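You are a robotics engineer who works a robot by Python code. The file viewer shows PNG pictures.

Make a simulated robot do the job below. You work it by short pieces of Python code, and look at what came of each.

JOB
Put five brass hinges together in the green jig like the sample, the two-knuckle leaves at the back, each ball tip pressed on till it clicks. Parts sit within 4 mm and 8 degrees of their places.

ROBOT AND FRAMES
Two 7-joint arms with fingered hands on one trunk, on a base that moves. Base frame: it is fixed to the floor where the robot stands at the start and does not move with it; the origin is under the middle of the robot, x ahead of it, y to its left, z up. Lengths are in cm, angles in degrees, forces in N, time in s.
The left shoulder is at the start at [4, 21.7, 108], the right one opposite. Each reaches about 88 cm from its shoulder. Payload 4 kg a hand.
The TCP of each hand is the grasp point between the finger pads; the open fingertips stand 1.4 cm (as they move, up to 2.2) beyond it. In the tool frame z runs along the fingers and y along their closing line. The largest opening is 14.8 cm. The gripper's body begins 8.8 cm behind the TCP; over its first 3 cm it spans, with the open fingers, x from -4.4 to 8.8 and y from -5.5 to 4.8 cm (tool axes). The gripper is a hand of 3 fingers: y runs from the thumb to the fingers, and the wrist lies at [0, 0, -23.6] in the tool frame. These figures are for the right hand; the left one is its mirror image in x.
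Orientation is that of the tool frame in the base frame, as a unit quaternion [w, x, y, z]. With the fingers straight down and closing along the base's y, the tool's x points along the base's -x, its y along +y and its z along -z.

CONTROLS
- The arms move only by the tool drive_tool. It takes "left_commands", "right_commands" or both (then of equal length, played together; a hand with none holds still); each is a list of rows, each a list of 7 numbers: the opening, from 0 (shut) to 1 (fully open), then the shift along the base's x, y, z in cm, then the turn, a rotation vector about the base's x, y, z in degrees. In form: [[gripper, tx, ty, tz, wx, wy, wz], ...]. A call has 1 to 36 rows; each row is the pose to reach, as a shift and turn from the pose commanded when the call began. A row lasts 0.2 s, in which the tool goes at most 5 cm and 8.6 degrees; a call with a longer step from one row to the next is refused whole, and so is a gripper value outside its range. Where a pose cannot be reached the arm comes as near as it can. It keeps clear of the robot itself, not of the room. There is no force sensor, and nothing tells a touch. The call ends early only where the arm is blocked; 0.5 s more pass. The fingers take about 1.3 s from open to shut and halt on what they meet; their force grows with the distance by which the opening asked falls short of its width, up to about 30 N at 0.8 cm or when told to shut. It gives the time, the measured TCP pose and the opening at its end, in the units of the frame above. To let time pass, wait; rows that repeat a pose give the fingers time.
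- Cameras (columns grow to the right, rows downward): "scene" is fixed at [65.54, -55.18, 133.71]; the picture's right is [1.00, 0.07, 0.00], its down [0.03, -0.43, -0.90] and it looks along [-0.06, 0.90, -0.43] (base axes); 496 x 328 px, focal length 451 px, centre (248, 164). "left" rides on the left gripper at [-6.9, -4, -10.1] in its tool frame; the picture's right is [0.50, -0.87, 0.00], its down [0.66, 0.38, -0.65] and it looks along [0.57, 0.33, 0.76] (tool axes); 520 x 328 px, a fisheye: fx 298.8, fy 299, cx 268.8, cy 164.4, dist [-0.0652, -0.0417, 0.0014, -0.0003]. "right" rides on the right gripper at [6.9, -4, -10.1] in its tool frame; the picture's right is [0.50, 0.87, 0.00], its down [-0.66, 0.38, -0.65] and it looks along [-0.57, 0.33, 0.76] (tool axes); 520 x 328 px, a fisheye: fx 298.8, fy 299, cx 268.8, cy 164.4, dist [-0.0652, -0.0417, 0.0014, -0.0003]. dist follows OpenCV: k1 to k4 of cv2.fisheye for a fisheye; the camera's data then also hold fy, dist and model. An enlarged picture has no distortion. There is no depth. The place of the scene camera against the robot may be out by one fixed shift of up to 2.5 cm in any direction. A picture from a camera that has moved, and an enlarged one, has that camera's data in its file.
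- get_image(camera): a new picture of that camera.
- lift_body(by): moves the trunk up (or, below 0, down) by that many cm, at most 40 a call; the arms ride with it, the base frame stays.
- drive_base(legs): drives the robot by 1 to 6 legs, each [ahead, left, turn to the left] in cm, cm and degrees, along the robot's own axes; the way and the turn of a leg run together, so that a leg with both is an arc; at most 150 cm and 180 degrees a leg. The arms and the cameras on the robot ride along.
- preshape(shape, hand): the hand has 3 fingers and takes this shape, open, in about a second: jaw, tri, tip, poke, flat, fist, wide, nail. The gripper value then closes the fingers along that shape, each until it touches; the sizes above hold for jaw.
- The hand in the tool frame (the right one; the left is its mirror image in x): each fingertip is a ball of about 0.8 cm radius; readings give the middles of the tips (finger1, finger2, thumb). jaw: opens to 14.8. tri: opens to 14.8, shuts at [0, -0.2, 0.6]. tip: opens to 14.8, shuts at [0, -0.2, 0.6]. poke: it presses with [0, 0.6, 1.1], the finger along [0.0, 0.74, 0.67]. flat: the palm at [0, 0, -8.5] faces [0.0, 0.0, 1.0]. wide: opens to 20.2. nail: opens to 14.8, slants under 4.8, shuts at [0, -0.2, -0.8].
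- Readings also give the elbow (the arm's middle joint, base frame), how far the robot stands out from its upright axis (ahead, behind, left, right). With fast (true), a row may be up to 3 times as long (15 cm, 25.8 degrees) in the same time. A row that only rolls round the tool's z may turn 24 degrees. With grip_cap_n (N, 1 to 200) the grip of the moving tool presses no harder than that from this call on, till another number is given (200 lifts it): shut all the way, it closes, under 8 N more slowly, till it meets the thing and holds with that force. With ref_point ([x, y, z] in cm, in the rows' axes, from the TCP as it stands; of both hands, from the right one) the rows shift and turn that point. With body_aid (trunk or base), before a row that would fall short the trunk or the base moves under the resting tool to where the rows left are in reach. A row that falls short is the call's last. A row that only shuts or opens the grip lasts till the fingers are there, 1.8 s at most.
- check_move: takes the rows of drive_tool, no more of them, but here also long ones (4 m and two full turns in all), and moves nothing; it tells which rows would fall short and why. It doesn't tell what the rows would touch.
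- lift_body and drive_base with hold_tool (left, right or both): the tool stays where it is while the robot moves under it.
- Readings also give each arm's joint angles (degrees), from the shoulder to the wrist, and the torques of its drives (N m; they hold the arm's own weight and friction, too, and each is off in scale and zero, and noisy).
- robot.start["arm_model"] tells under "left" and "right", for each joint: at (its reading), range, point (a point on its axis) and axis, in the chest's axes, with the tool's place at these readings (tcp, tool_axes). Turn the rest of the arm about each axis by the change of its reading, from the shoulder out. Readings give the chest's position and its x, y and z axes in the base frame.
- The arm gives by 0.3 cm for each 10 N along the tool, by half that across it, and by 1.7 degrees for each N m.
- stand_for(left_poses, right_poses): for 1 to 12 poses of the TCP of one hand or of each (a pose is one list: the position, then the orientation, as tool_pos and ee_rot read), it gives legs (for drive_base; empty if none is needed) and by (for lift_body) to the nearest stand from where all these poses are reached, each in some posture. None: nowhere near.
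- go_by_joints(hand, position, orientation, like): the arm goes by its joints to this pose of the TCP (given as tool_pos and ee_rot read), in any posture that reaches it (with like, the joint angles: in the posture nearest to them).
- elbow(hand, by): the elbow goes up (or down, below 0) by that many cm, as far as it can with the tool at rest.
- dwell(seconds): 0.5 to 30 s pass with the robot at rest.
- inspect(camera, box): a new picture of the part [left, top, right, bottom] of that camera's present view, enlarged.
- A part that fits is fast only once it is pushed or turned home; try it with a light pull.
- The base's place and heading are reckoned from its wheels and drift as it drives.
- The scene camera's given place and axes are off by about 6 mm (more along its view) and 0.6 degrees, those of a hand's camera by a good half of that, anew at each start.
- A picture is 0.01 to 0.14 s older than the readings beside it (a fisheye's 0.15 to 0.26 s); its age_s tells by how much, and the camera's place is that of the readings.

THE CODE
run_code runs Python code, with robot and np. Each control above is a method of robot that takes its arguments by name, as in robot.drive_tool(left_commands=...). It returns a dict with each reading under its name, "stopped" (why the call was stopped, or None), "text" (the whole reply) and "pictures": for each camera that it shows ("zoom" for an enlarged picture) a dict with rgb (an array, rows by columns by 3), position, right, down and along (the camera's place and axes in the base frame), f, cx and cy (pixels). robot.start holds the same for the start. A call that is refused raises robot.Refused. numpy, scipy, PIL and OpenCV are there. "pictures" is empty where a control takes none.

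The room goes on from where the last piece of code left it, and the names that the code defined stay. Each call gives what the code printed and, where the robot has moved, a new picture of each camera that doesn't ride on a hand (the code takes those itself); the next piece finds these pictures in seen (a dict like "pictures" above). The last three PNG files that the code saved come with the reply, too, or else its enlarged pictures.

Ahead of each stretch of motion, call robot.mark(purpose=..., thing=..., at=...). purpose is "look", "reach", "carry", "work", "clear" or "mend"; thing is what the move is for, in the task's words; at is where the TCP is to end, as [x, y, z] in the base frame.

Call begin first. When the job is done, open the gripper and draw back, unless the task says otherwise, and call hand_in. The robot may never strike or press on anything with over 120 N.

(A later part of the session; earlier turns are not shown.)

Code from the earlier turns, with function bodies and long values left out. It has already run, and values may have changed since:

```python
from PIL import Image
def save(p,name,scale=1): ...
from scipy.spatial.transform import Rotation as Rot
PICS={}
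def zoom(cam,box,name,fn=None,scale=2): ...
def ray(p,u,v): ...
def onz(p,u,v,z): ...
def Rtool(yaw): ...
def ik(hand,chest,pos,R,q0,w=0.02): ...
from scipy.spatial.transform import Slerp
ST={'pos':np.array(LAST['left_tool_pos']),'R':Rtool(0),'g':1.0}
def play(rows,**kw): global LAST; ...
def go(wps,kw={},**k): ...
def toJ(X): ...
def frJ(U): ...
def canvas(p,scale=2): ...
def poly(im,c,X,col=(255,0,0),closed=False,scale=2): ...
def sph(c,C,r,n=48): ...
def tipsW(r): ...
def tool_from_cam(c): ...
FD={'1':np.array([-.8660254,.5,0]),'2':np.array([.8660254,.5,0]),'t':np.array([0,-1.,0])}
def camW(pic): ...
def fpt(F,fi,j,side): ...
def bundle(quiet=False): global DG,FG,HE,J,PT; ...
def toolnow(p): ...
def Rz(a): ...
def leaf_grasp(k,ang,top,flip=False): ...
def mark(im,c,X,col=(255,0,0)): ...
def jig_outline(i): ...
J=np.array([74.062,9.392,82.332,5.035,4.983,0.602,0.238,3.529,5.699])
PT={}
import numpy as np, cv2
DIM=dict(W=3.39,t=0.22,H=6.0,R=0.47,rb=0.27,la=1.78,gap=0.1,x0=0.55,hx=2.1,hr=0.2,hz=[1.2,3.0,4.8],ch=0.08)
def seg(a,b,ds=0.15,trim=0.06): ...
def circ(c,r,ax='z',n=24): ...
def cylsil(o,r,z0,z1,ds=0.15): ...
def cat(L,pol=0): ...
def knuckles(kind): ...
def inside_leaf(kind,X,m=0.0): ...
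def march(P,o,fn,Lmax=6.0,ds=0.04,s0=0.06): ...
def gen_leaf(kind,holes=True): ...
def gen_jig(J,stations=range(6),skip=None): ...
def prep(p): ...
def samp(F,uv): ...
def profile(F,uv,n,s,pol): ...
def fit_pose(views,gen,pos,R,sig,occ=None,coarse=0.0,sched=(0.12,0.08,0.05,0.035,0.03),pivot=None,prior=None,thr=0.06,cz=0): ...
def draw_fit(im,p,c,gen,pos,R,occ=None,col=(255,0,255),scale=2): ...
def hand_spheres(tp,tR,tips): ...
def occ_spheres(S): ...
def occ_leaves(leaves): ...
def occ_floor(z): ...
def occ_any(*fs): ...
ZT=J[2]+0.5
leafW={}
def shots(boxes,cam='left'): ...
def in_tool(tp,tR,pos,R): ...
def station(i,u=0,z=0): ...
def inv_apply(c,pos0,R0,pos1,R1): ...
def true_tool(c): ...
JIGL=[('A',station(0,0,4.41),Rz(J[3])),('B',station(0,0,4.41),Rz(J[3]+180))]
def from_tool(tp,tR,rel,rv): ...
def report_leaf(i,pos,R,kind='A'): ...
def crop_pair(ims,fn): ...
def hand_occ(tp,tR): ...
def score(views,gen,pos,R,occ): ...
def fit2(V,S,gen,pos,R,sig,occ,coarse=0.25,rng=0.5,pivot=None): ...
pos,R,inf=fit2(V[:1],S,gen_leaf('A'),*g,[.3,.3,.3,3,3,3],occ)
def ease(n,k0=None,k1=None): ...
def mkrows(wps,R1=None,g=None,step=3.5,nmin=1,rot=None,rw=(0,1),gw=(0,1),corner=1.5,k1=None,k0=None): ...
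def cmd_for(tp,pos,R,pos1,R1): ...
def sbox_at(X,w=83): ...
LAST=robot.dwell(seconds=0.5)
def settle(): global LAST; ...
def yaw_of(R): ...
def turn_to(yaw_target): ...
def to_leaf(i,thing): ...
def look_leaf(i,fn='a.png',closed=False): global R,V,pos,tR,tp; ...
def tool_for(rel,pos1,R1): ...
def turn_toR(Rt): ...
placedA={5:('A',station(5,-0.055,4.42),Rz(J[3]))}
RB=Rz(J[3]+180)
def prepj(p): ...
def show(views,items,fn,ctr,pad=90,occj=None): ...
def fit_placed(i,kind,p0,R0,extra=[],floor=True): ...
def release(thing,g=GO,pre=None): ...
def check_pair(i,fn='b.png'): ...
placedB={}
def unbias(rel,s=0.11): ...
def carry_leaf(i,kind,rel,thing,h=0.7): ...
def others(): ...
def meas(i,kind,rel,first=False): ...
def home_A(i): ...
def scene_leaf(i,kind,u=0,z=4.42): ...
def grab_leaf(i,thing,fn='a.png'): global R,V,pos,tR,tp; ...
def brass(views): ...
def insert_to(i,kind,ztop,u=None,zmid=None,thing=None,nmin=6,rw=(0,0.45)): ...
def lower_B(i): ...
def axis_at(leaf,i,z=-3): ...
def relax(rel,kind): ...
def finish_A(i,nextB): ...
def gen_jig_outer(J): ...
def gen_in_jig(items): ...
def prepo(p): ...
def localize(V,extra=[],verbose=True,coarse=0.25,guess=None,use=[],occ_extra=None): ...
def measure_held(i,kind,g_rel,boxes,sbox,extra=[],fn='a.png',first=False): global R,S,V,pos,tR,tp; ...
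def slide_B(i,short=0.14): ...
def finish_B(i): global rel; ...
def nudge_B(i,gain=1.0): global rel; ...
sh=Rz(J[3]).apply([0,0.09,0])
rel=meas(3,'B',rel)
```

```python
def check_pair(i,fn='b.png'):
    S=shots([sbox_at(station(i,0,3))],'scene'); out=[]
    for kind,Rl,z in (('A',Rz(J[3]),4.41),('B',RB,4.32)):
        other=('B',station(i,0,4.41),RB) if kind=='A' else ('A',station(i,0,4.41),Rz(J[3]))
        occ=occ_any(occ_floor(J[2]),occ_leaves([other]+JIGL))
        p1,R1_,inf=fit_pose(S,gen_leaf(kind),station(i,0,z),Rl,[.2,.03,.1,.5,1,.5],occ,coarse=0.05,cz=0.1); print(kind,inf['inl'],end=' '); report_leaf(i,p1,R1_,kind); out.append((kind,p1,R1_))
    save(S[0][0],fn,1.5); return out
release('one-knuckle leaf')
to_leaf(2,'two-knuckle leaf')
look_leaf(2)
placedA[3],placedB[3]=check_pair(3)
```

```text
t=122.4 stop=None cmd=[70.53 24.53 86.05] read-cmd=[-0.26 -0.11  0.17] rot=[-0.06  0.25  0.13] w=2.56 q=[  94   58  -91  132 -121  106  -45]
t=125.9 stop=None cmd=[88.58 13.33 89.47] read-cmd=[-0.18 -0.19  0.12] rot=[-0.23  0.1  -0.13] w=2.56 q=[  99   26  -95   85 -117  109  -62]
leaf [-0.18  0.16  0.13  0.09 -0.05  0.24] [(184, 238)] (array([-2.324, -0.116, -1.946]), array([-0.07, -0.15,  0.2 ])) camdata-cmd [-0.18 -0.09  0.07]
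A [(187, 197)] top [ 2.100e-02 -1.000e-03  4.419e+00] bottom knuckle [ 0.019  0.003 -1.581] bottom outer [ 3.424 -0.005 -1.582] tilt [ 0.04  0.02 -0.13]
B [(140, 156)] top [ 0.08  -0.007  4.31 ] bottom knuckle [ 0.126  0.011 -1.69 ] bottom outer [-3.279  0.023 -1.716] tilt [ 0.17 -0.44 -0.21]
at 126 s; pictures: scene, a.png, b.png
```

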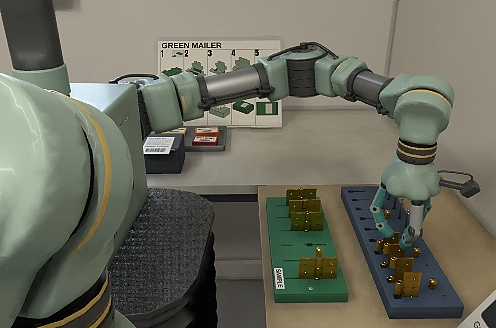

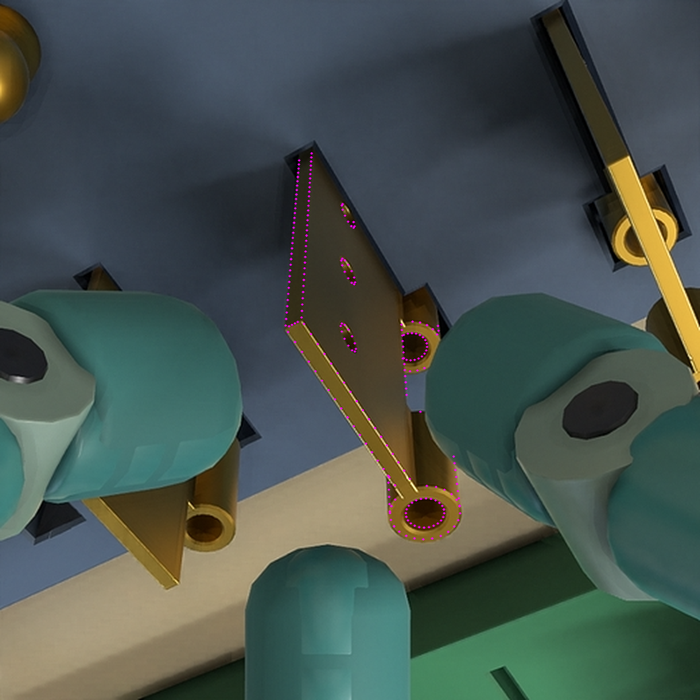

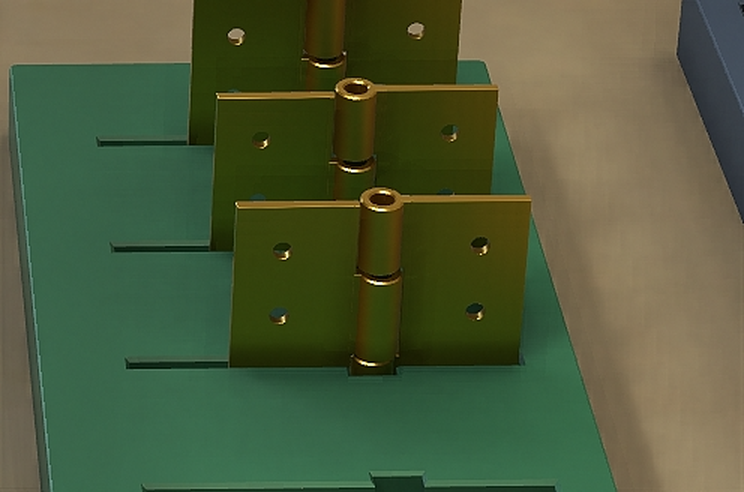

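```python
OFFJ=np.array([-0.09,-0.12,-0.03])
rel=relax(unbias(grab_leaf(2,'two-knuckle leaf','b.png')),'A')
carry_leaf(2,'A',rel,'two-knuckle leaf',0.6)
rel=meas(2,'A',rel,True)
```

```text
t=129.0 stop=None cmd=[88.43 13.51 87.13] read-cmd=[-0.22 -0.17  0.22] rot=[-0.09  0.33  0.24] w=0.4 q=[  96   27  -95   86 -118  107  -60]
[[-0.61, 0.41, 0.38], [0.55, 0.35, 0.58], [-0.03, -0.89, 0.5]] 0.38
held [ 0.2  -0.03  0.02 -0.56 -0.14  0.84] [(141, 174)] (array([-2.001, -0.341,  0.569]), array([-0.49, -0.14,  0.84]))
t=132.6 stop=None cmd=[75.26 19.84 88.3 ] read-cmd=[-0.32 -0.12  0.16] rot=[0.23 0.32 0.25] w=0.38 q=[  99   45  -93  120 -118  109  -46]
[[-0.61, 0.41, 0.38], [0.55, 0.35, 0.58], [-0.03, -0.89, 0.5]] [64.37, 45.62, 112.18]
loc [ 0.04  0.02 -0.01  0.01  0.09 -0.06] [(59, 90), (119, 176), (62, 93), (163, 213)]
tool-cmd [-0.129 -0.136 -0.017] [0.26 0.06 0.27]
[0.41 0.41 0.58 0.58 0.58 0.58 0.58] [(149, 220), (236, 263)] (array([-2.068, -0.344,  0.489]), array([ 0.76, -0.42,  1.29]))
top [-0.033 -0.052  6.609] bottom knuckle [-0.008  0.078  0.611] bottom outer [3.397 0.121 0.626] tilt [ 1.24 -0.25  0.72]
at 133 s; pictures: scene, b.png, a.png
```

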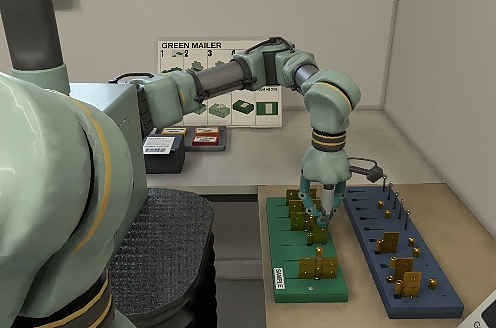

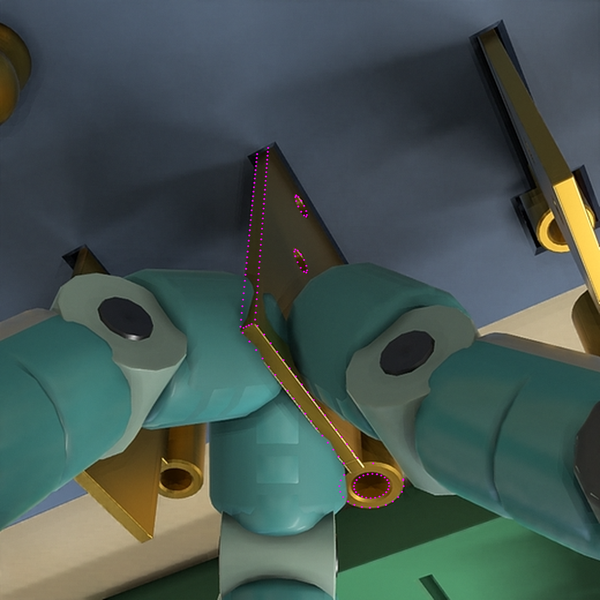

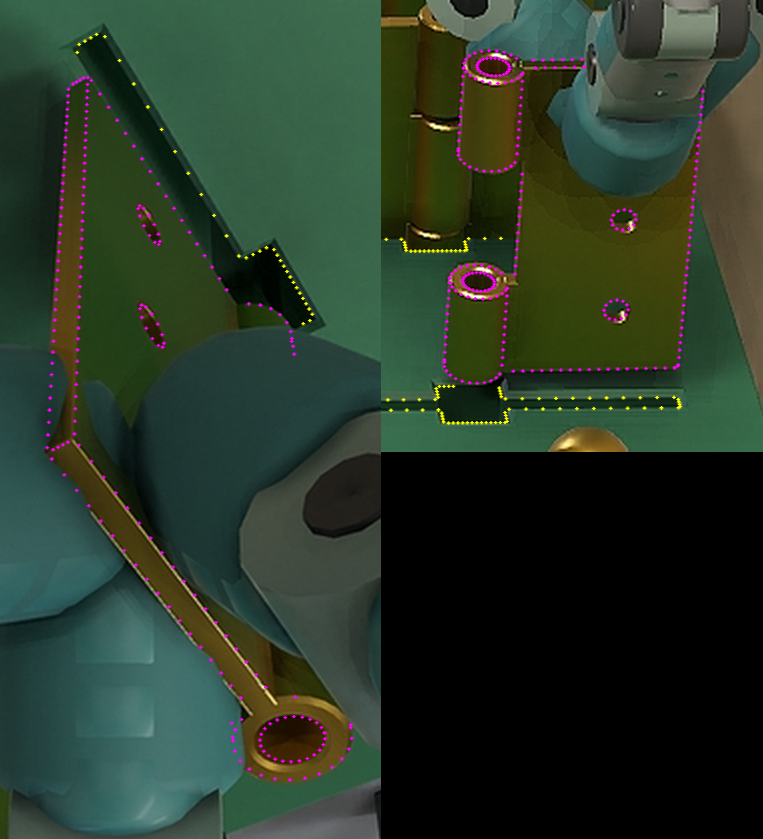

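```python
def enter_A(i):
    global rel
    r0=rel
    insert_to(i,'A',5.7,u=-0.02,zmid=6.3,nmin=7,rw=(0,0.4)); rel=meas(i,'A',rel)
    import shutil; shutil.copy('a.png','c.png')
    assert toJ(pos)[2]<5.85 and rel[0][2]-r0[0][2]<0.15
enter_A(2)
leafW[3]=('B',leafW[3][1]+[0,0.1,0],Rz(5.5))
finish_A(2,3)
```

```text
t=134.7 stop=None cmd=[75.28 19.86 87.37] read-cmd=[-0.2  -0.1   0.08] rot=[-0.11  0.12  0.17] w=0.38 q=[  97   46  -93  120 -118  107  -46]
loc [ 0.01 -0.01  0.05 -0.11  0.15 -0.16] [(12, 69), (103, 147), (46, 78), (154, 206)]
tool-cmd [-0.099 -0.105 -0.075] [0.01 0.01 0.39]
[0.6 0.6 0.6] [(135, 184), (191, 226)] (array([-2.061, -0.346,  0.493]), array([ 0.94, -0.54,  1.14]))
top [0.02  0.024 5.647] bottom knuckle [ 0.036  0.016 -0.353] bottom outer [ 3.441  0.014 -0.345] tilt [-0.07 -0.15 -0.03]
t=136.2 stop=None cmd=[75.26 19.84 86.17] read-cmd=[-0.11 -0.05  0.32] rot=[-0.11  0.12  0.17] w=0.38 q=[  96   46  -94  120 -119  106  -46]
A [(170, 192)] top [ 5.400e-02 -4.000e-03  4.589e+00] bottom knuckle [ 0.05   0.02  -1.411] bottom outer [ 3.455  0.008 -1.414] tilt [ 0.23  0.04 -0.2 ]
t=137.3 stop=None cmd=[75.26 19.84 86.17] read-cmd=[-0.12 -0.04  0.33] rot=[-0.11  0.12  0.17] w=2.5 q=[  96   46  -94  120 -119  106  -46]
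t=143.2 stop=None cmd=[88.27 16.58 89.47] read-cmd=[-0.19 -0.07  0.06] rot=[0.1  0.23 0.34] w=2.53 q=[  86   29  -74   87 -142  131  104]
leaf [-0.01  0.09  0.06  2.79  0.46 -0.79] [(150, 201)] (array([ 2.203, -0.337, -1.824]), array([7.0000e-02, 4.1100e+00, 1.7881e+02])) camdata-cmd [-0.14  0.03 -0.13]
A [(219, 233)] top [ 5.100e-02 -2.000e-03  4.414e+00] bottom knuckle [ 0.073  0.041 -1.585] bottom outer [ 3.478  0.054 -1.573] tilt [ 0.41 -0.21  0.21]
at 144 s; pictures: scene, c.png, a.png, b.png
```

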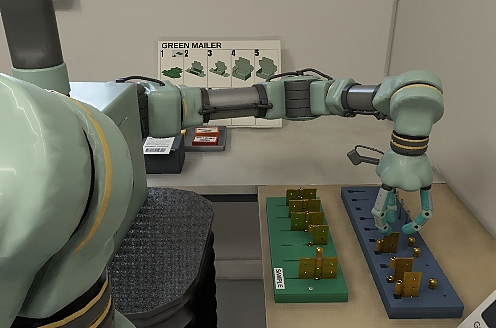

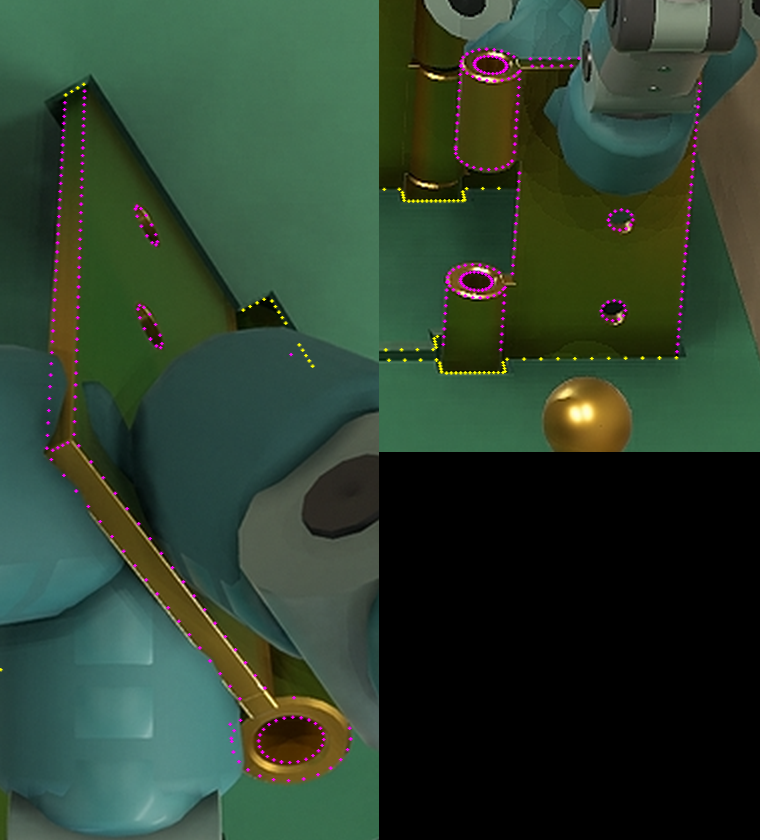

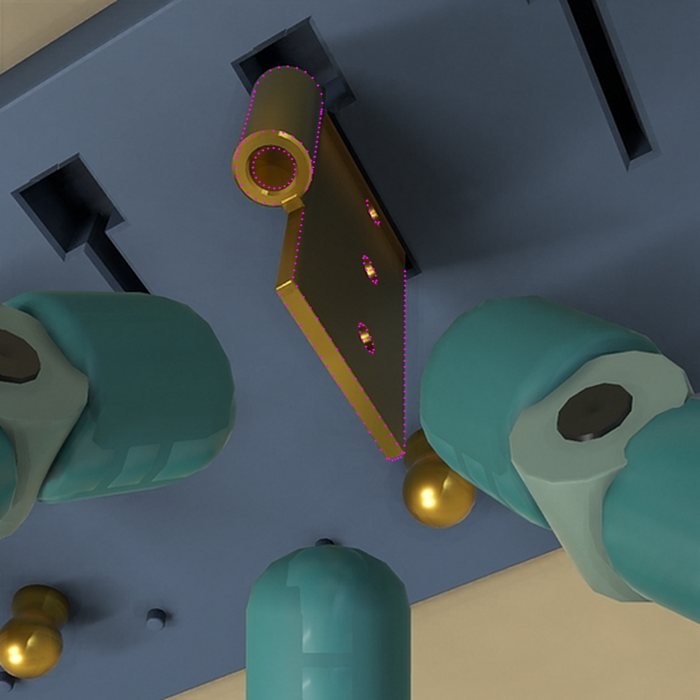

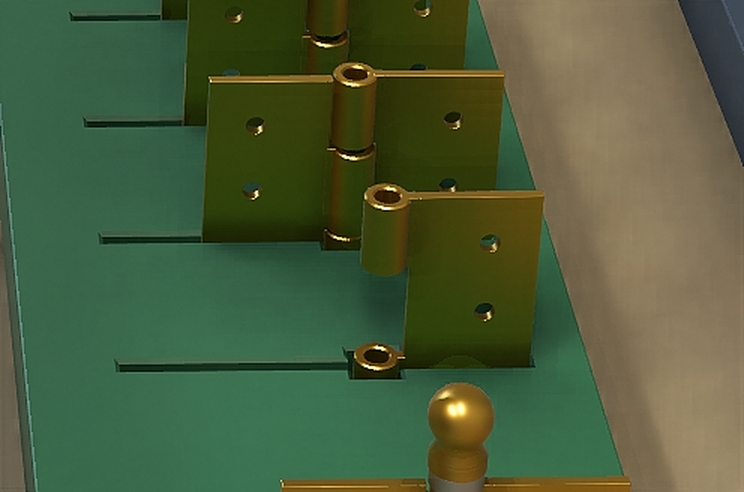

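```python
rel=relax(unbias(grab_leaf(3,'one-knuckle leaf','b.png'),0.15),'B')
carry_leaf(2,'B',rel,'one-knuckle leaf',0.6)
rel=meas(2,'B',rel,True)
```

```text
t=146.4 stop=None cmd=[88.25 16.64 87.25] read-cmd=[-0.31 -0.12  0.12] rot=[-0.05 -0.11  0.23] w=0.2 q=[  84   30  -73   88 -143  129  105]
[[-0.49, 0.43, 0.49], [0.5, 0.37, 0.49], [-0.02, -0.91, 0.61]] 0.21
held [-0.09  0.07  0.03 -0.71 -0.03  0.1 ] [(125, 163)] (array([ 2.279, -0.319,  0.592]), array([   0.37,   -3.32, -179.87]))
t=153.7 stop=None cmd=[69.39 19.33 88.35] read-cmd=[-0.1  -0.08  0.1 ] rot=[ 0.32  0.08 -0.04] w=0.18 q=[  99   46  -92  132 -118  110  -35]
[[-0.53, 0.15, 0.34], [0.51, 0.22, 0.5], [0.0, -0.62, 0.4]] [63.97, 46.23, 112.12]
loc [-0.15  0.03  0.03 -0.12  0.03 -0.08] [(74, 99), (92, 127), (56, 91), (129, 178), (77, 144)]
tool-cmd [ 0.055 -0.147 -0.062] [0.33 0.07 0.07]
[0.09 0.09 0.1  0.06 0.06 0.06 0.04] [(34, 170), (17, 247)] (array([ 2.188, -0.169,  0.447]), array([ -2.86,   6.21, 179.46]))
top [-1.488  0.082  6.551] bottom knuckle [-1.327 -0.2    0.56 ] bottom outer [-4.731 -0.175  0.468] tilt [-2.68 -1.55 -0.45]
at 154 s; pictures: scene, b.png, a.png
```

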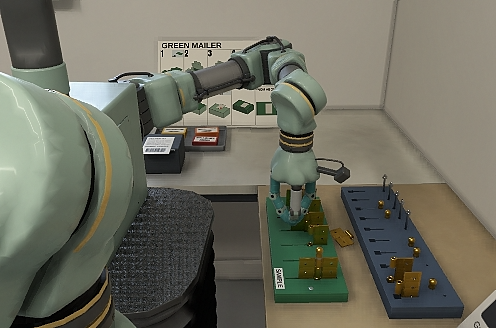

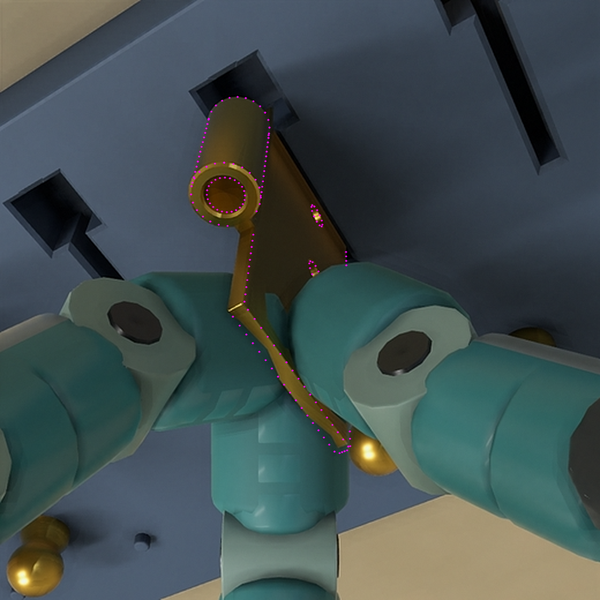

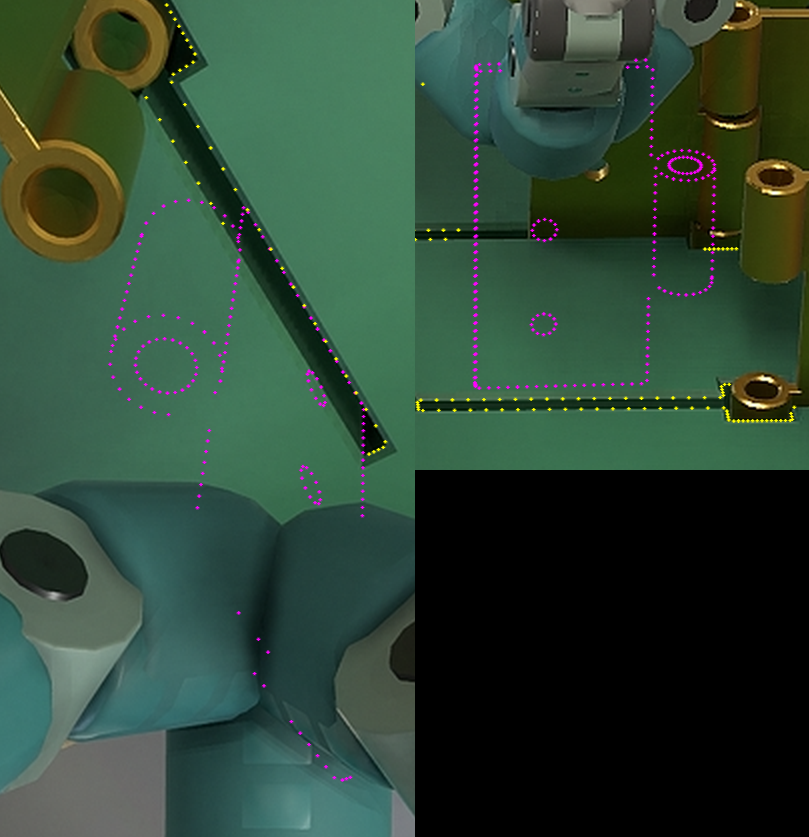

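```python
p=zoom('scene',[303,210,386,265],'s200','a.png')
p=zoom('scene',[255,160,480,328],'s201','b.png')
p=robot.get_image(camera='left')['pictures']['left']; save(p,'c.png',2)
print(LAST['text'])
```

```text
time: 154.2
left_tool_pos: [69.29, 19.25, 88.46]
left_ee_rot: [-0.003, -0.043, 0.999, 0.011]
left_grip_width: 0.18
left_shape: jaw
left_fingertips: [[-0.53, 0.15, 0.34], [0.51, 0.22, 0.5], [0.0, -0.62, 0.4]]
left_joint angles: [98.8, 46.5, -91.9, 132.5, -117.9, 110.0, -34.9]
left_joint torques: [13.77, -0.41, 6.22, -0.47, -0.06, -0.01, 0.04]
left_elbow: [63.97, 46.23, 112.12]
right_tool_pos: [55.25, -38.81, 102.74]
right_ee_rot: [-0.002, 0.0, 1.0, 0.0]
right_grip_width: 14.77
right_shape: jaw
right_fingertips: [[7.1, 4.1, 0.62], [-7.1, 4.12, 0.65], [-0.01, -8.18, 0.62]]
right_joint angles: [132.5, 86.5, -86.1, 136.0, -126.3, 164.6, 74.9]
right_joint torques: [3.87, -9.37, 4.46, -3.18, -0.09, 0.05, 0.13]
right_elbow: [40.75, -57.84, 111.8]
trunk travel left (down, up): [-25.0, 25.6]
robot x, y, heading: [33.22, -0.07, -0.1]
stands out: [46.0, 27.6, 52.5, 64.8]
chest position: [33.41, -0.01, 108.1]
chest axes: [[1.0, 0.0019, -0.003], [-0.0019, 1.0, 0.0008], [0.003, -0.0008, 1.0]]
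at 154 s; pictures: a.png, b.png, c.png
```

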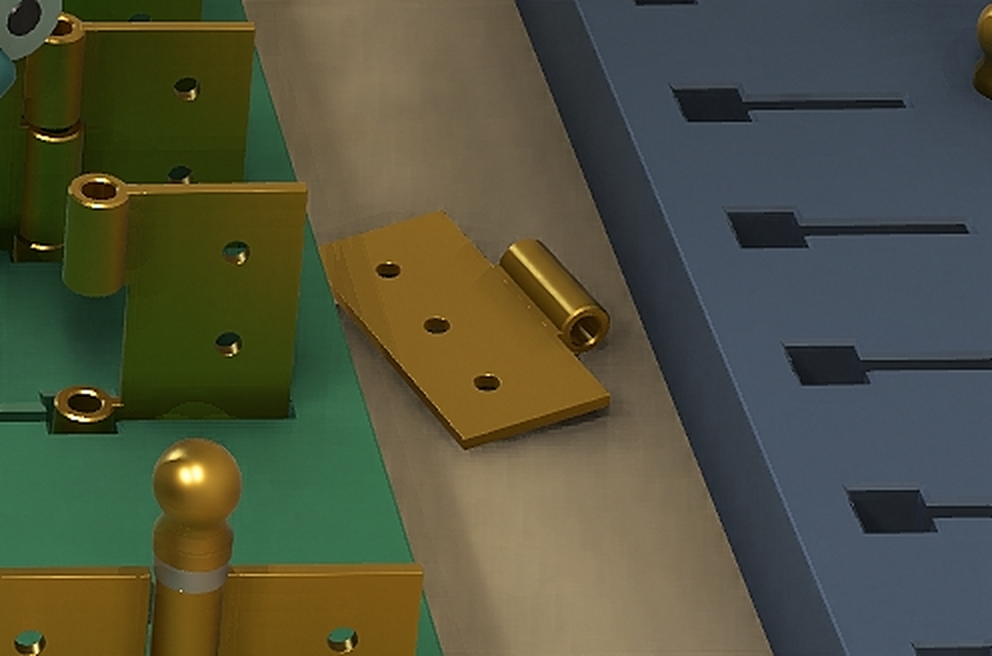

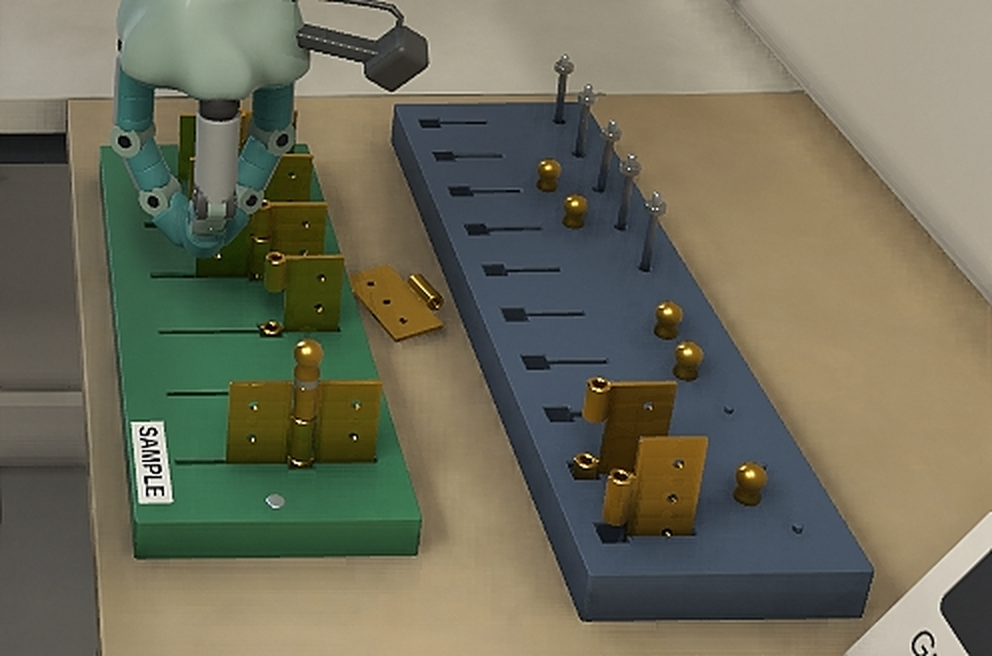

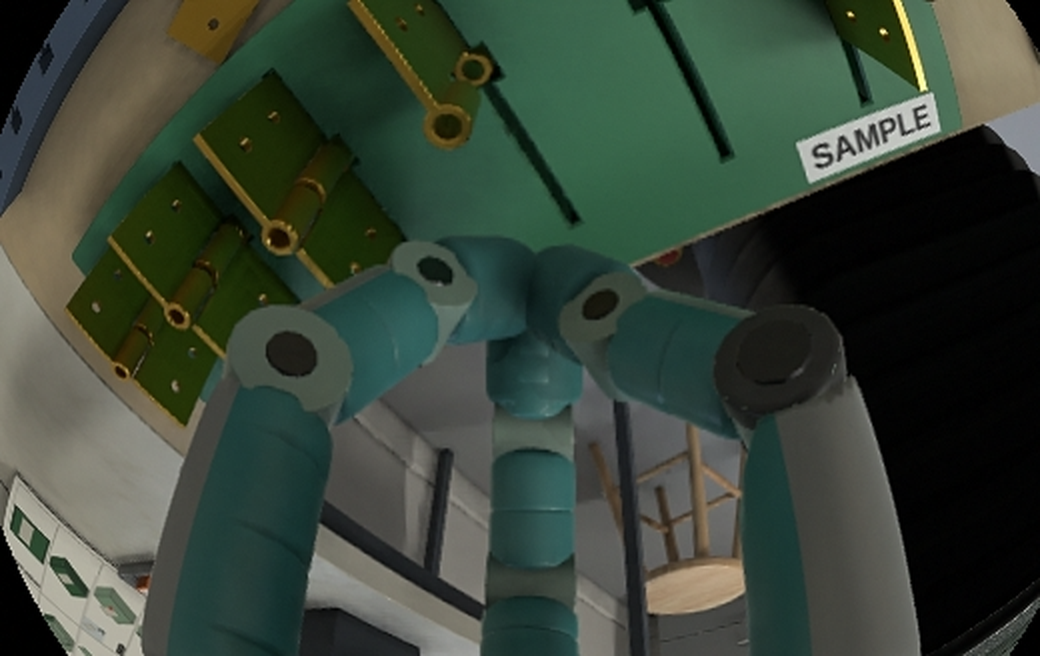

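```python
cs=camW('s201'); c5=camW('s5')
def col(c,top,bot,z):
    X=onz(c,top[0]/2,top[1]/2,z); o,d=ray(c,bot[0]/2,bot[1]/2); t=((X-o)[:2]@d[:2])/(d[:2]@d[:2]); return toJ(X).round(2),toJ(o+d*t).round(2)
print('jig NR',col(cs,(421,519),(418,555),J[2]),'NL',col(cs,(135,522),(136,558),J[2]))
print('tray NL',col(c5,(155,495),(132,625),ZT),'NR',col(c5,(948,484),(914,615),ZT))
c3=camW('s3'); c4=camW('s4')
print('jig FR',toJ(onz(c3,682/2,57/2,J[2])).round(2),'FL',toJ(onz(c3,51/2,64/2,J[2])).round(2),'tray FL',col(c4,(80,258),(68,370),ZT),toJ(onz(c4,660/2,252/2,ZT)).round(2))
c=camW('s200')
ZTAB=J[2]-2.0
for n,(u,v),h in (('near outer',(464,441),0.22),('near inner',(609,397),0.52),('far inner',(444,211),0.52),('bore',(586,329),0.475)):
    print(n,toJ(onz(c,u/2,v/2,ZTAB+h)).round(2))
for n,(u,v) in {'seamL':(67,100),'seamR':(805,92)}.items(): print(n,toJ(onz(cs,u/2,v/2,ZTAB)).round(1))
p=zoom('scene',[250,160,333,215],'s202','a.png')
p=zoom('left',[60,0,150,60],'l200a','b.png')
```

```text
jig NR (array([ 4.72, -3.97,  0.  ]), array([ 4.78, -3.99, -2.03])) NL (array([-7.79, -3.98,  0.  ]), array([-7.7 , -3.99, -2.04]))
tray NL (array([10.91, -8.  ,  0.5 ]), array([10.91, -8.  , -2.06])) NR (array([22.77, -7.94,  0.5 ]), array([22.78, -7.95, -2.08]))
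jig FR [ 4.82 29.    0.  ] FL [-7.72 28.92  0.  ] tray FL (array([10.92, 33.01,  0.5 ]), array([10.9 , 33.02, -2.14])) [22.86 33.08  0.5 ]
near outer [ 6.88 11.56 -1.78]
near inner [ 9.51 12.37 -1.48]
far inner [ 7.8  18.11 -1.48]
bore [ 9.58 14.45 -1.53]
seamL [-9.4 38.5 -2. ]
seamR [39.6 38.8 -2. ]
at 154 s; pictures: a.png, b.png
```

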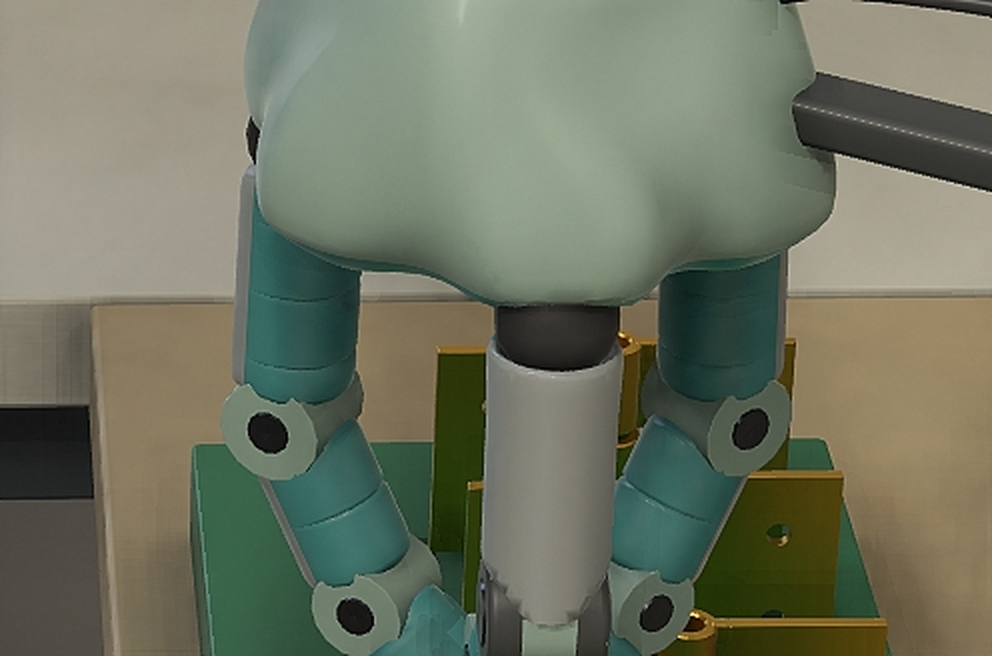

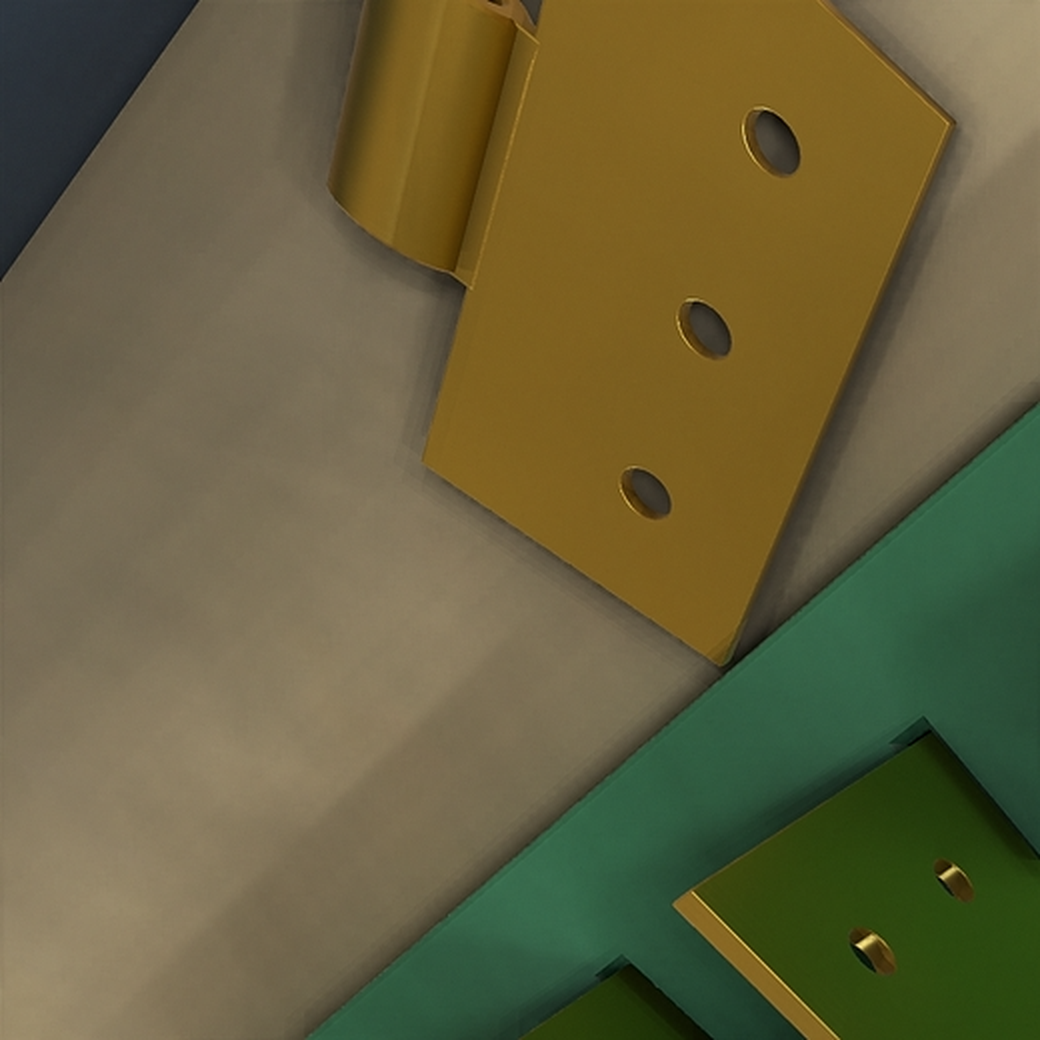

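```python
ZTAB=J[2]-2.03
def flat_pose(cu,cv,az,z=ZTAB):
    """leaf lying flat; (cu,cv): middle of its knuckle, az: direction from the plate to the knuckle (jig frame)"""
    a=np.radians(az); t=np.arcsin((DIM['R']-DIM['t']/2)/DIM['W'])
    x=np.array([-np.cos(a)*np.cos(t),-np.sin(a)*np.cos(t),-np.sin(t)]); zz=np.array([np.sin(a),-np.cos(a),0]); y=np.cross(zz,x)
    Rl=Rz(J[3])*Rot.from_matrix(np.array([x,y,zz]).T); K=frJ([cu,cv,0]); K[2]=z+DIM['R']
    return K+Rl.apply([0,0,3]),Rl
def flat_par(pos,R):
    K=toJ(pos+R.apply([0,0,-3])); x=Rz(-J[3]).apply(R.apply([-1,0,0])); return np.round([*K,np.degrees(np.arctan2(x[1],x[0]))],2)
Sx=[(PICS['s200'],camW('s200'))]
fp,fR,inf=fit_pose(brass(Sx),gen_leaf('B'),*flat_pose(9.2,15.4,16.6),[.3,.3,.02,.3,.3,3],None,coarse=0.2); print(flat_par(fp,fR),inf['inl'])
show(Sx,[(gen_leaf('B'),fp,fR,None,(255,0,255))],'a.png',fp+fR.apply([[0,0,0],[3.4,0,-6],[0,0,-6],[3.4,0,0]]))
# clearance model
def tips_for(g): r=0.8+7.4*g; return [[-.866*r,.5*r,.6],[.866*r,.5*r,.6],[0,-r,.6]]
def hand_model(tp,tR,g):
    S=list(hand_spheres(tp,tR,tips_for(g))); S=[[*s_[:3],s_[3]-0.1] for s_ in S]
    for z,r in ((-13,4.7),(-17,3.6),(-21,3.6),(-25,5)): S.append([*(tp+tR.apply([0,0,z])),r])
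    for d in FD.values(): S.append([*(tp+tR.apply(d*3.0+[0,0,-11])),2.3])
    S.append([*(tp+tR.apply([-8.0,-4.6,-11.3])),2.2])
    return np.array(S)
BOX={'table':([-10,-60,-9],[39,120,-2.03]),'jig':([-7.75,-4,-3],[4.78,29,0]),'tray':([10.9,-8,-3],[22.85,33,0.5]),'wall':([39,-60,-3],[45,120,90])}
for i in range(6):
    BOX[f'h{i}']=([-3.45,5*i-0.12,0],[3.5,5*i+0.12,4.43]); BOX[f'k{i}']=([-.5,5*i-.5,0],[.5,5*i+.5,6.7 if i==0 else 4.43])
for i in range(5):
    q=toJ(PT[f'p{i}']); BOX[f'pin{i}']=(q-[.5,.5,5],q+[.5,.5,.25]); q=toJ(PT[f'b{i}']); BOX[f'ball{i}']=(q-[.65,.65,2],q+.65)
def clearance(tp,tR,g,skip=(),n=4):
    S=hand_model(tp,tR,g); C=toJ(S[:,:3]); out={}
    for k,(lo,hi) in BOX.items():
        if k in skip: continue
        out[k]=round(float((np.linalg.norm(np.maximum(np.maximum(np.array(lo)-C,C-np.array(hi)),0),axis=1)-S[:,3]).min()),2)
    return sorted(out.items(),key=lambda x:x[1])[:n]
for v in (15.5,18,20,22.5,25,27,31):
    print('drag',v,clearance(frJ([7.6,v,-0.3]),Rtool(95),0.02,('table',)))
def Rpitch(az,pitch,thumb_up=True):
    a=np.radians(az+J[3]);p=np.radians(pitch); z=np.array([np.cos(a)*np.cos(p),np.sin(a)*np.cos(p),-np.sin(p)]); y=np.array([-np.cos(a)*np.sin(p),-np.sin(a)*np.sin(p),-np.cos(p)])*(1 if thumb_up else -1)
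    return Rot.from_matrix(np.array([np.cross(y,z),y,z]).T)
ch=np.array(LAST['chest position']);qn=np.array(LAST['left_joint angles'])
for az,pt in ((0,25),(0,35),(-10,25),(-10,30),(-10,35),(-20,25),(-20,30)):
    Rp=Rpitch(az,pt); tipc=frJ([9.4,30.2,0.8]); T=tipc-Rp.apply([0,-0.3,0.6])
    q=qn.copy()
    for t in np.linspace(0,1,8):
        q,e,el=ik('left',ch,T+[0,0,3*(1-t)],Slerp([0,1],Rot.concatenate([Rtool(95),Rp]))(t),q)
    print(az,pt,clearance(T,Rp,0.17),q.round(),round(e,2),el.round())
```

```text
[ 9.25 15.51 -1.56 17.34] [(230, 266)]
drag 15.5 [('tray', 0.44), ('jig', 0.69), ('h4', 0.76), ('h2', 1.24)]
drag 18 [('tray', 0.44), ('jig', 0.69), ('h3', 0.77), ('h4', 1.28)]
drag 20 [('tray', 0.44), ('jig', 0.69), ('h3', 0.95), ('h5', 0.96)]
drag 22.5 [('tray', 0.44), ('jig', 0.69), ('h4', 0.99), ('h5', 1.0)]
drag 25 [('tray', 0.44), ('jig', 0.69), ('h4', 0.95), ('h5', 2.47)]
drag 27 [('tray', 0.44), ('jig', 0.69), ('h5', 1.27), ('h4', 2.39)]
drag 31 [('tray', 0.44), ('jig', 0.69), ('h5', 1.59), ('k5', 3.95)]
0 25 [('jig', -0.94), ('h5', -0.48), ('k5', 0.18), ('table', 0.57)] [ -10.   29.   26.  131. -164.   73.  -15.] 8.64 [35. 41. 77.]
0 35 [('h5', -0.48), ('jig', -0.25), ('k5', 0.31), ('table', 0.78)] [ -10.   61.    9.  131. -164.   73.   19.] 8.22 [37. 54. 90.]
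-10 25 [('jig', -1.05), ('h5', 0.51), ('table', 0.57), ('tray', 0.93)] [ 127.  103. -147.  129. -164.   32.   48.] 13.47 [ 33.  58. 102.]
-10 30 [('jig', -0.78), ('h5', 0.52), ('table', 0.7), ('tray', 1.03)] [ 126.   97. -147.  129. -164.   37.   51.] 9.69 [ 36.  58. 104.]
-10 35 [('jig', -0.46), ('h5', 0.51), ('table', 0.78), ('tray', 1.04)] [ -16.   76.    1.  130. -164.   53.   38.] 0.2 [37. 57. 99.]
-20 25 [('jig', -1.05), ('table', 0.57), ('tray', 0.57), ('h5', 1.66)] [ 122.   99. -147.  124. -164.   18.   53.] 6.37 [ 35.  58. 104.]
-20 30 [('jig', -0.87), ('tray', 0.67), ('table', 0.7), ('h5', 1.67)] [ 122.   95. -147.  124. -164.   23.   53.] 2.25 [ 37.  58. 105.]
at 154 s; pictures: a.png
```

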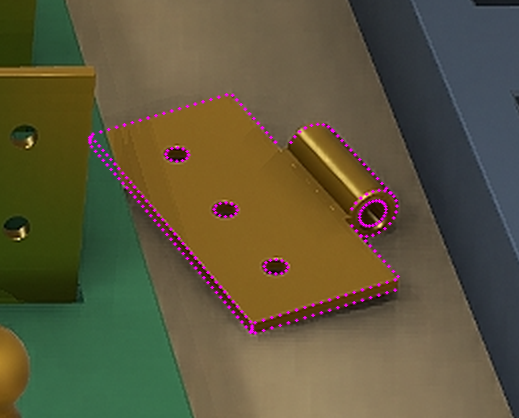

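```python
def ikpath(T,Rp,R0,q0=None,n=10):
    q=qn.copy() if q0 is None else q0.copy(); worst=0;dq=0
    q,e,el=ik('left',ch,T+[0,0,5],R0,q)
    for t in np.linspace(0,1,n):
        q1,e,el=ik('left',ch,T+[0,0,5*(1-t)],Slerp([0,1],Rot.concatenate([R0,Rp]))(t),q); worst=max(worst,e); dq=max(dq,abs(q1-q).max()); q=q1
    return q.round().astype(int).tolist(),round(worst,2),round(dq),el.round().tolist()
for nm,c_,azs in (('front',[9.4,30.4,0.8],(-20,-30,-40)),('far',[14.0,34.5,0.8],(-50,-60,-70,-80,-90))):
  for az in azs:
    for pt in (25,35,45):
        Rp=Rpitch(az,pt); T=frJ(c_)-Rp.apply([0,-0.3,0.6])
        print(nm,az,pt,clearance(T,Rp,0.15,n=3),ikpath(T,Rp,Rpitch(az,90)))
```

```text
front -20 25 [('jig', -1.05), ('tray', 0.59), ('table', 0.63)] ([122, 99, -147, 123, -164, 17, 53], np.float64(6.09), 25, [35.0, 58.0, 104.0])
front -20 35 [('jig', -0.56), ('tray', 0.76), ('table', 0.84)] ([77, 91, -102, 124, -159, 27, 51], np.float64(0.02), 19, [39.0, 58.0, 107.0])
front -20 45 [('jig', -0.04), ('tray', 0.73), ('table', 1.02)] ([79, 89, -97, 123, -136, 41, 26], np.float64(0.01), 9, [40.0, 58.0, 107.0])
front -30 25 [('jig', -0.93), ('tray', 0.24), ('table', 0.63)] ([71, 92, -104, 116, -77, -5, -24], np.float64(0.25), 40, [38.0, 58.0, 107.0])
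front -30 35 [('jig', -0.59), ('tray', 0.41), ('table', 0.84)] ([76, 92, -100, 118, -115, 16, 7], np.float64(0.01), 13, [39.0, 58.0, 107.0])
front -30 45 [('jig', -0.17), ('tray', 0.54), ('table', 1.02)] ([78, 90, -95, 118, -113, 35, -1], np.float64(0.01), 10, [40.0, 58.0, 107.0])
front -40 25 [('jig', -0.22), ('tray', -0.09), ('table', 0.63)] ([75, 91, -106, 108, -2, 17, -114], np.float64(0.09), 51, [39.0, 58.0, 107.0])
front -40 35 [('jig', -0.12), ('tray', 0.05), ('table', 0.84)] ([75, 91, -98, 110, -63, 21, -52], np.float64(0.03), 19, [39.0, 58.0, 107.0])
front -40 45 [('jig', 0.07), ('tray', 0.17), ('table', 1.02)] ([77, 89, -93, 111, -89, 37, -32], np.float64(0.01), 10, [41.0, 58.0, 107.0])
far -50 25 [('tray', -0.09), ('table', 0.63), ('pin4', 5.22)] ([56, 82, -80, 82, -25, 48, -111], np.float64(0.01), 17, [44.0, 57.0, 104.0])
far -50 35 [('tray', 0.05), ('table', 0.84), ('pin4', 4.96)] ([63, 82, -81, 85, -48, 48, -89], np.float64(0.01), 14, [44.0, 57.0, 105.0])
far -50 45 [('tray', 0.17), ('table', 1.02), ('pin4', 4.73)] ([69, 81, -81, 87, -70, 55, -71], np.float64(0.01), 10, [45.0, 57.0, 106.0])
far -60 25 [('tray', 0.24), ('table', 0.63), ('pin4', 5.26)] ([56, 76, -76, 70, -36, 68, -118], np.float64(0.01), 12, [47.0, 56.0, 103.0])
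far -60 35 [('tray', 0.41), ('table', 0.84), ('pin4', 5.03)] ([62, 77, -77, 74, -52, 65, -102], np.float64(0.01), 11, [47.0, 57.0, 104.0])
far -60 45 [('tray', 0.54), ('table', 1.02), ('pin4', 4.82)] ([69, 77, -79, 78, -69, 68, -89], np.float64(0.01), 8, [48.0, 56.0, 105.0])
far -70 25 [('tray', 0.59), ('table', 0.63), ('pin4', 5.32)] ([59, 69, -74, 55, -49, 89, -128], np.float64(0.01), 9, [51.0, 55.0, 101.0])
far -70 35 [('tray', 0.76), ('table', 0.84), ('pin4', 5.12)] ([64, 71, -76, 62, -60, 84, -116], np.float64(0.0), 8, [50.0, 55.0, 103.0])
far -70 45 [('tray', 0.73), ('table', 1.02), ('pin4', 4.94)] ([70, 72, -78, 68, -72, 82, -105], np.float64(0.0), 7, [50.0, 55.0, 104.0])
far -80 25 [('table', 0.63), ('tray', 0.92), ('pin4', 5.08)] ([65, 59, -77, 34, -65, 115, -146], np.float64(0.03), 11, [57.0, 51.0, 100.0])
far -80 35 [('table', 0.84), ('tray', 0.96), ('pin4', 5.23)] ([69, 64, -77, 47, -69, 104, -133], np.float64(0.01), 7, [55.0, 53.0, 102.0])
far -80 45 [('tray', 0.72), ('table', 1.02), ('pin4', 5.09)] ([73, 66, -79, 56, -77, 97, -122], np.float64(0.0), 5, [54.0, 54.0, 104.0])
far -90 25 [('table', 0.63), ('tray', 1.17), ('pin4', 4.75)] ([70, 49, -81, 14, -86, 141, -172], np.float64(4.52), 21, [62.0, 47.0, 100.0])
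far -90 35 [('table', 0.84), ('tray', 0.95), ('pin4', 4.88)] ([75, 52, -86, 22, -84, 130, -161], np.float64(0.08), 15, [61.0, 48.0, 102.0])
far -90 45 [('tray', 0.72), ('table', 1.02), ('pin4', 5.0)] ([77, 59, -83, 42, -85, 113, -141], np.float64(0.01), 7, [58.0, 51.0, 104.0])
at 154 s; pictures: none, as the robot has not moved
```

```python
OFF2=np.array([-0.1,-0.1,-0.02])
T=frJ([7.66,14.4,-0.5]); P0=ST['pos'].copy(); H=T-OFF2
robot.mark(purpose='mend',thing='fallen one-knuckle leaf',at=T.tolist())
rows=mkrows([[P0[0],P0[1],91.5],[H[0],H[1],91.5],H+[0,0,0.9]],rot=turn_toR(Rtool(95)),rw=(0.05,0.68),g=0.03,gw=(0,0.4),corner=[2,2.5],step=2.2)
for k in range(0,len(rows),2):
    r_=rows[k]; print(k,clearance(ST['pos']+OFF2+r_[1:4],Rot.from_rotvec(np.radians(r_[4:]))*ST['R'],0.03,n=2))
print(robot.check_move(left_commands=rows)['text'])
```

```text
0 [('h2', 0.63), ('k2', 1.75)]
2 [('h2', 2.46), ('k2', 3.18)]
4 [('h2', 3.47), ('k2', 3.51)]
6 [('h2', 3.61), ('k2', 3.68)]
8 [('h3', 3.55), ('h2', 4.04)]
10 [('h3', 3.99), ('h2', 4.58)]
12 [('h3', 3.19), ('h2', 4.0)]
14 [('h3', 2.32), ('h2', 2.46)]
16 [('tray', 1.2), ('h2', 1.25)]
18 [('tray', 0.69), ('h2', 0.78)]
every row is in reach
left fingertips at the last pose, as now bent (base frame): [[80.0, 24.9, 82.3], [80.1, 23.8, 82.2], [80.9, 24.4, 82.3]]
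at 154 s; pictures: scene
```

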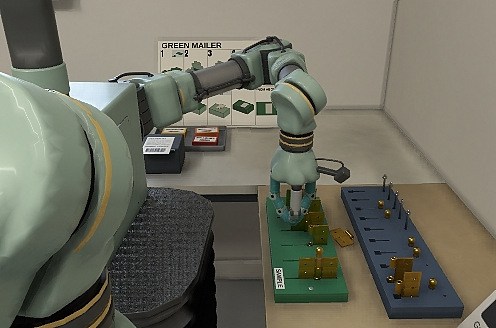

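```python
r=play(rows); settle(); print(LAST['left_fingertips'],LAST['left_joint torques'])
V=shots([[160,0,380,220]]); save(V[0][0],'a.png',1.5)
S=shots([sbox_at(frJ([7.6,14.4,0]))],'scene'); p,c=S[0]; im=canvas(p)
for C in ST['pos']+OFF2+ST['R'].apply(np.array(LAST['left_fingertips'])): poly(im,c,sph(c,C,0.8),(255,255,0),True)
Image.fromarray(im).save('b.png')
```

```text
t=158.3 stop=None cmd=[80.47 24.4  82.58] read-cmd=[-0.22 -0.17  0.23] rot=[-0.01  0.16 -0.06] w=0.44 q=[  85   48  -86  108 -129  111   29]
[[-0.91, 0.48, 0.64], [0.84, 0.46, 0.62], [-0.03, -0.96, 0.66]] [15.18, 1.15, 7.15, 0.64, -0.08, -0.04, 0.04]
at 159 s; pictures: scene, a.png, b.png
```

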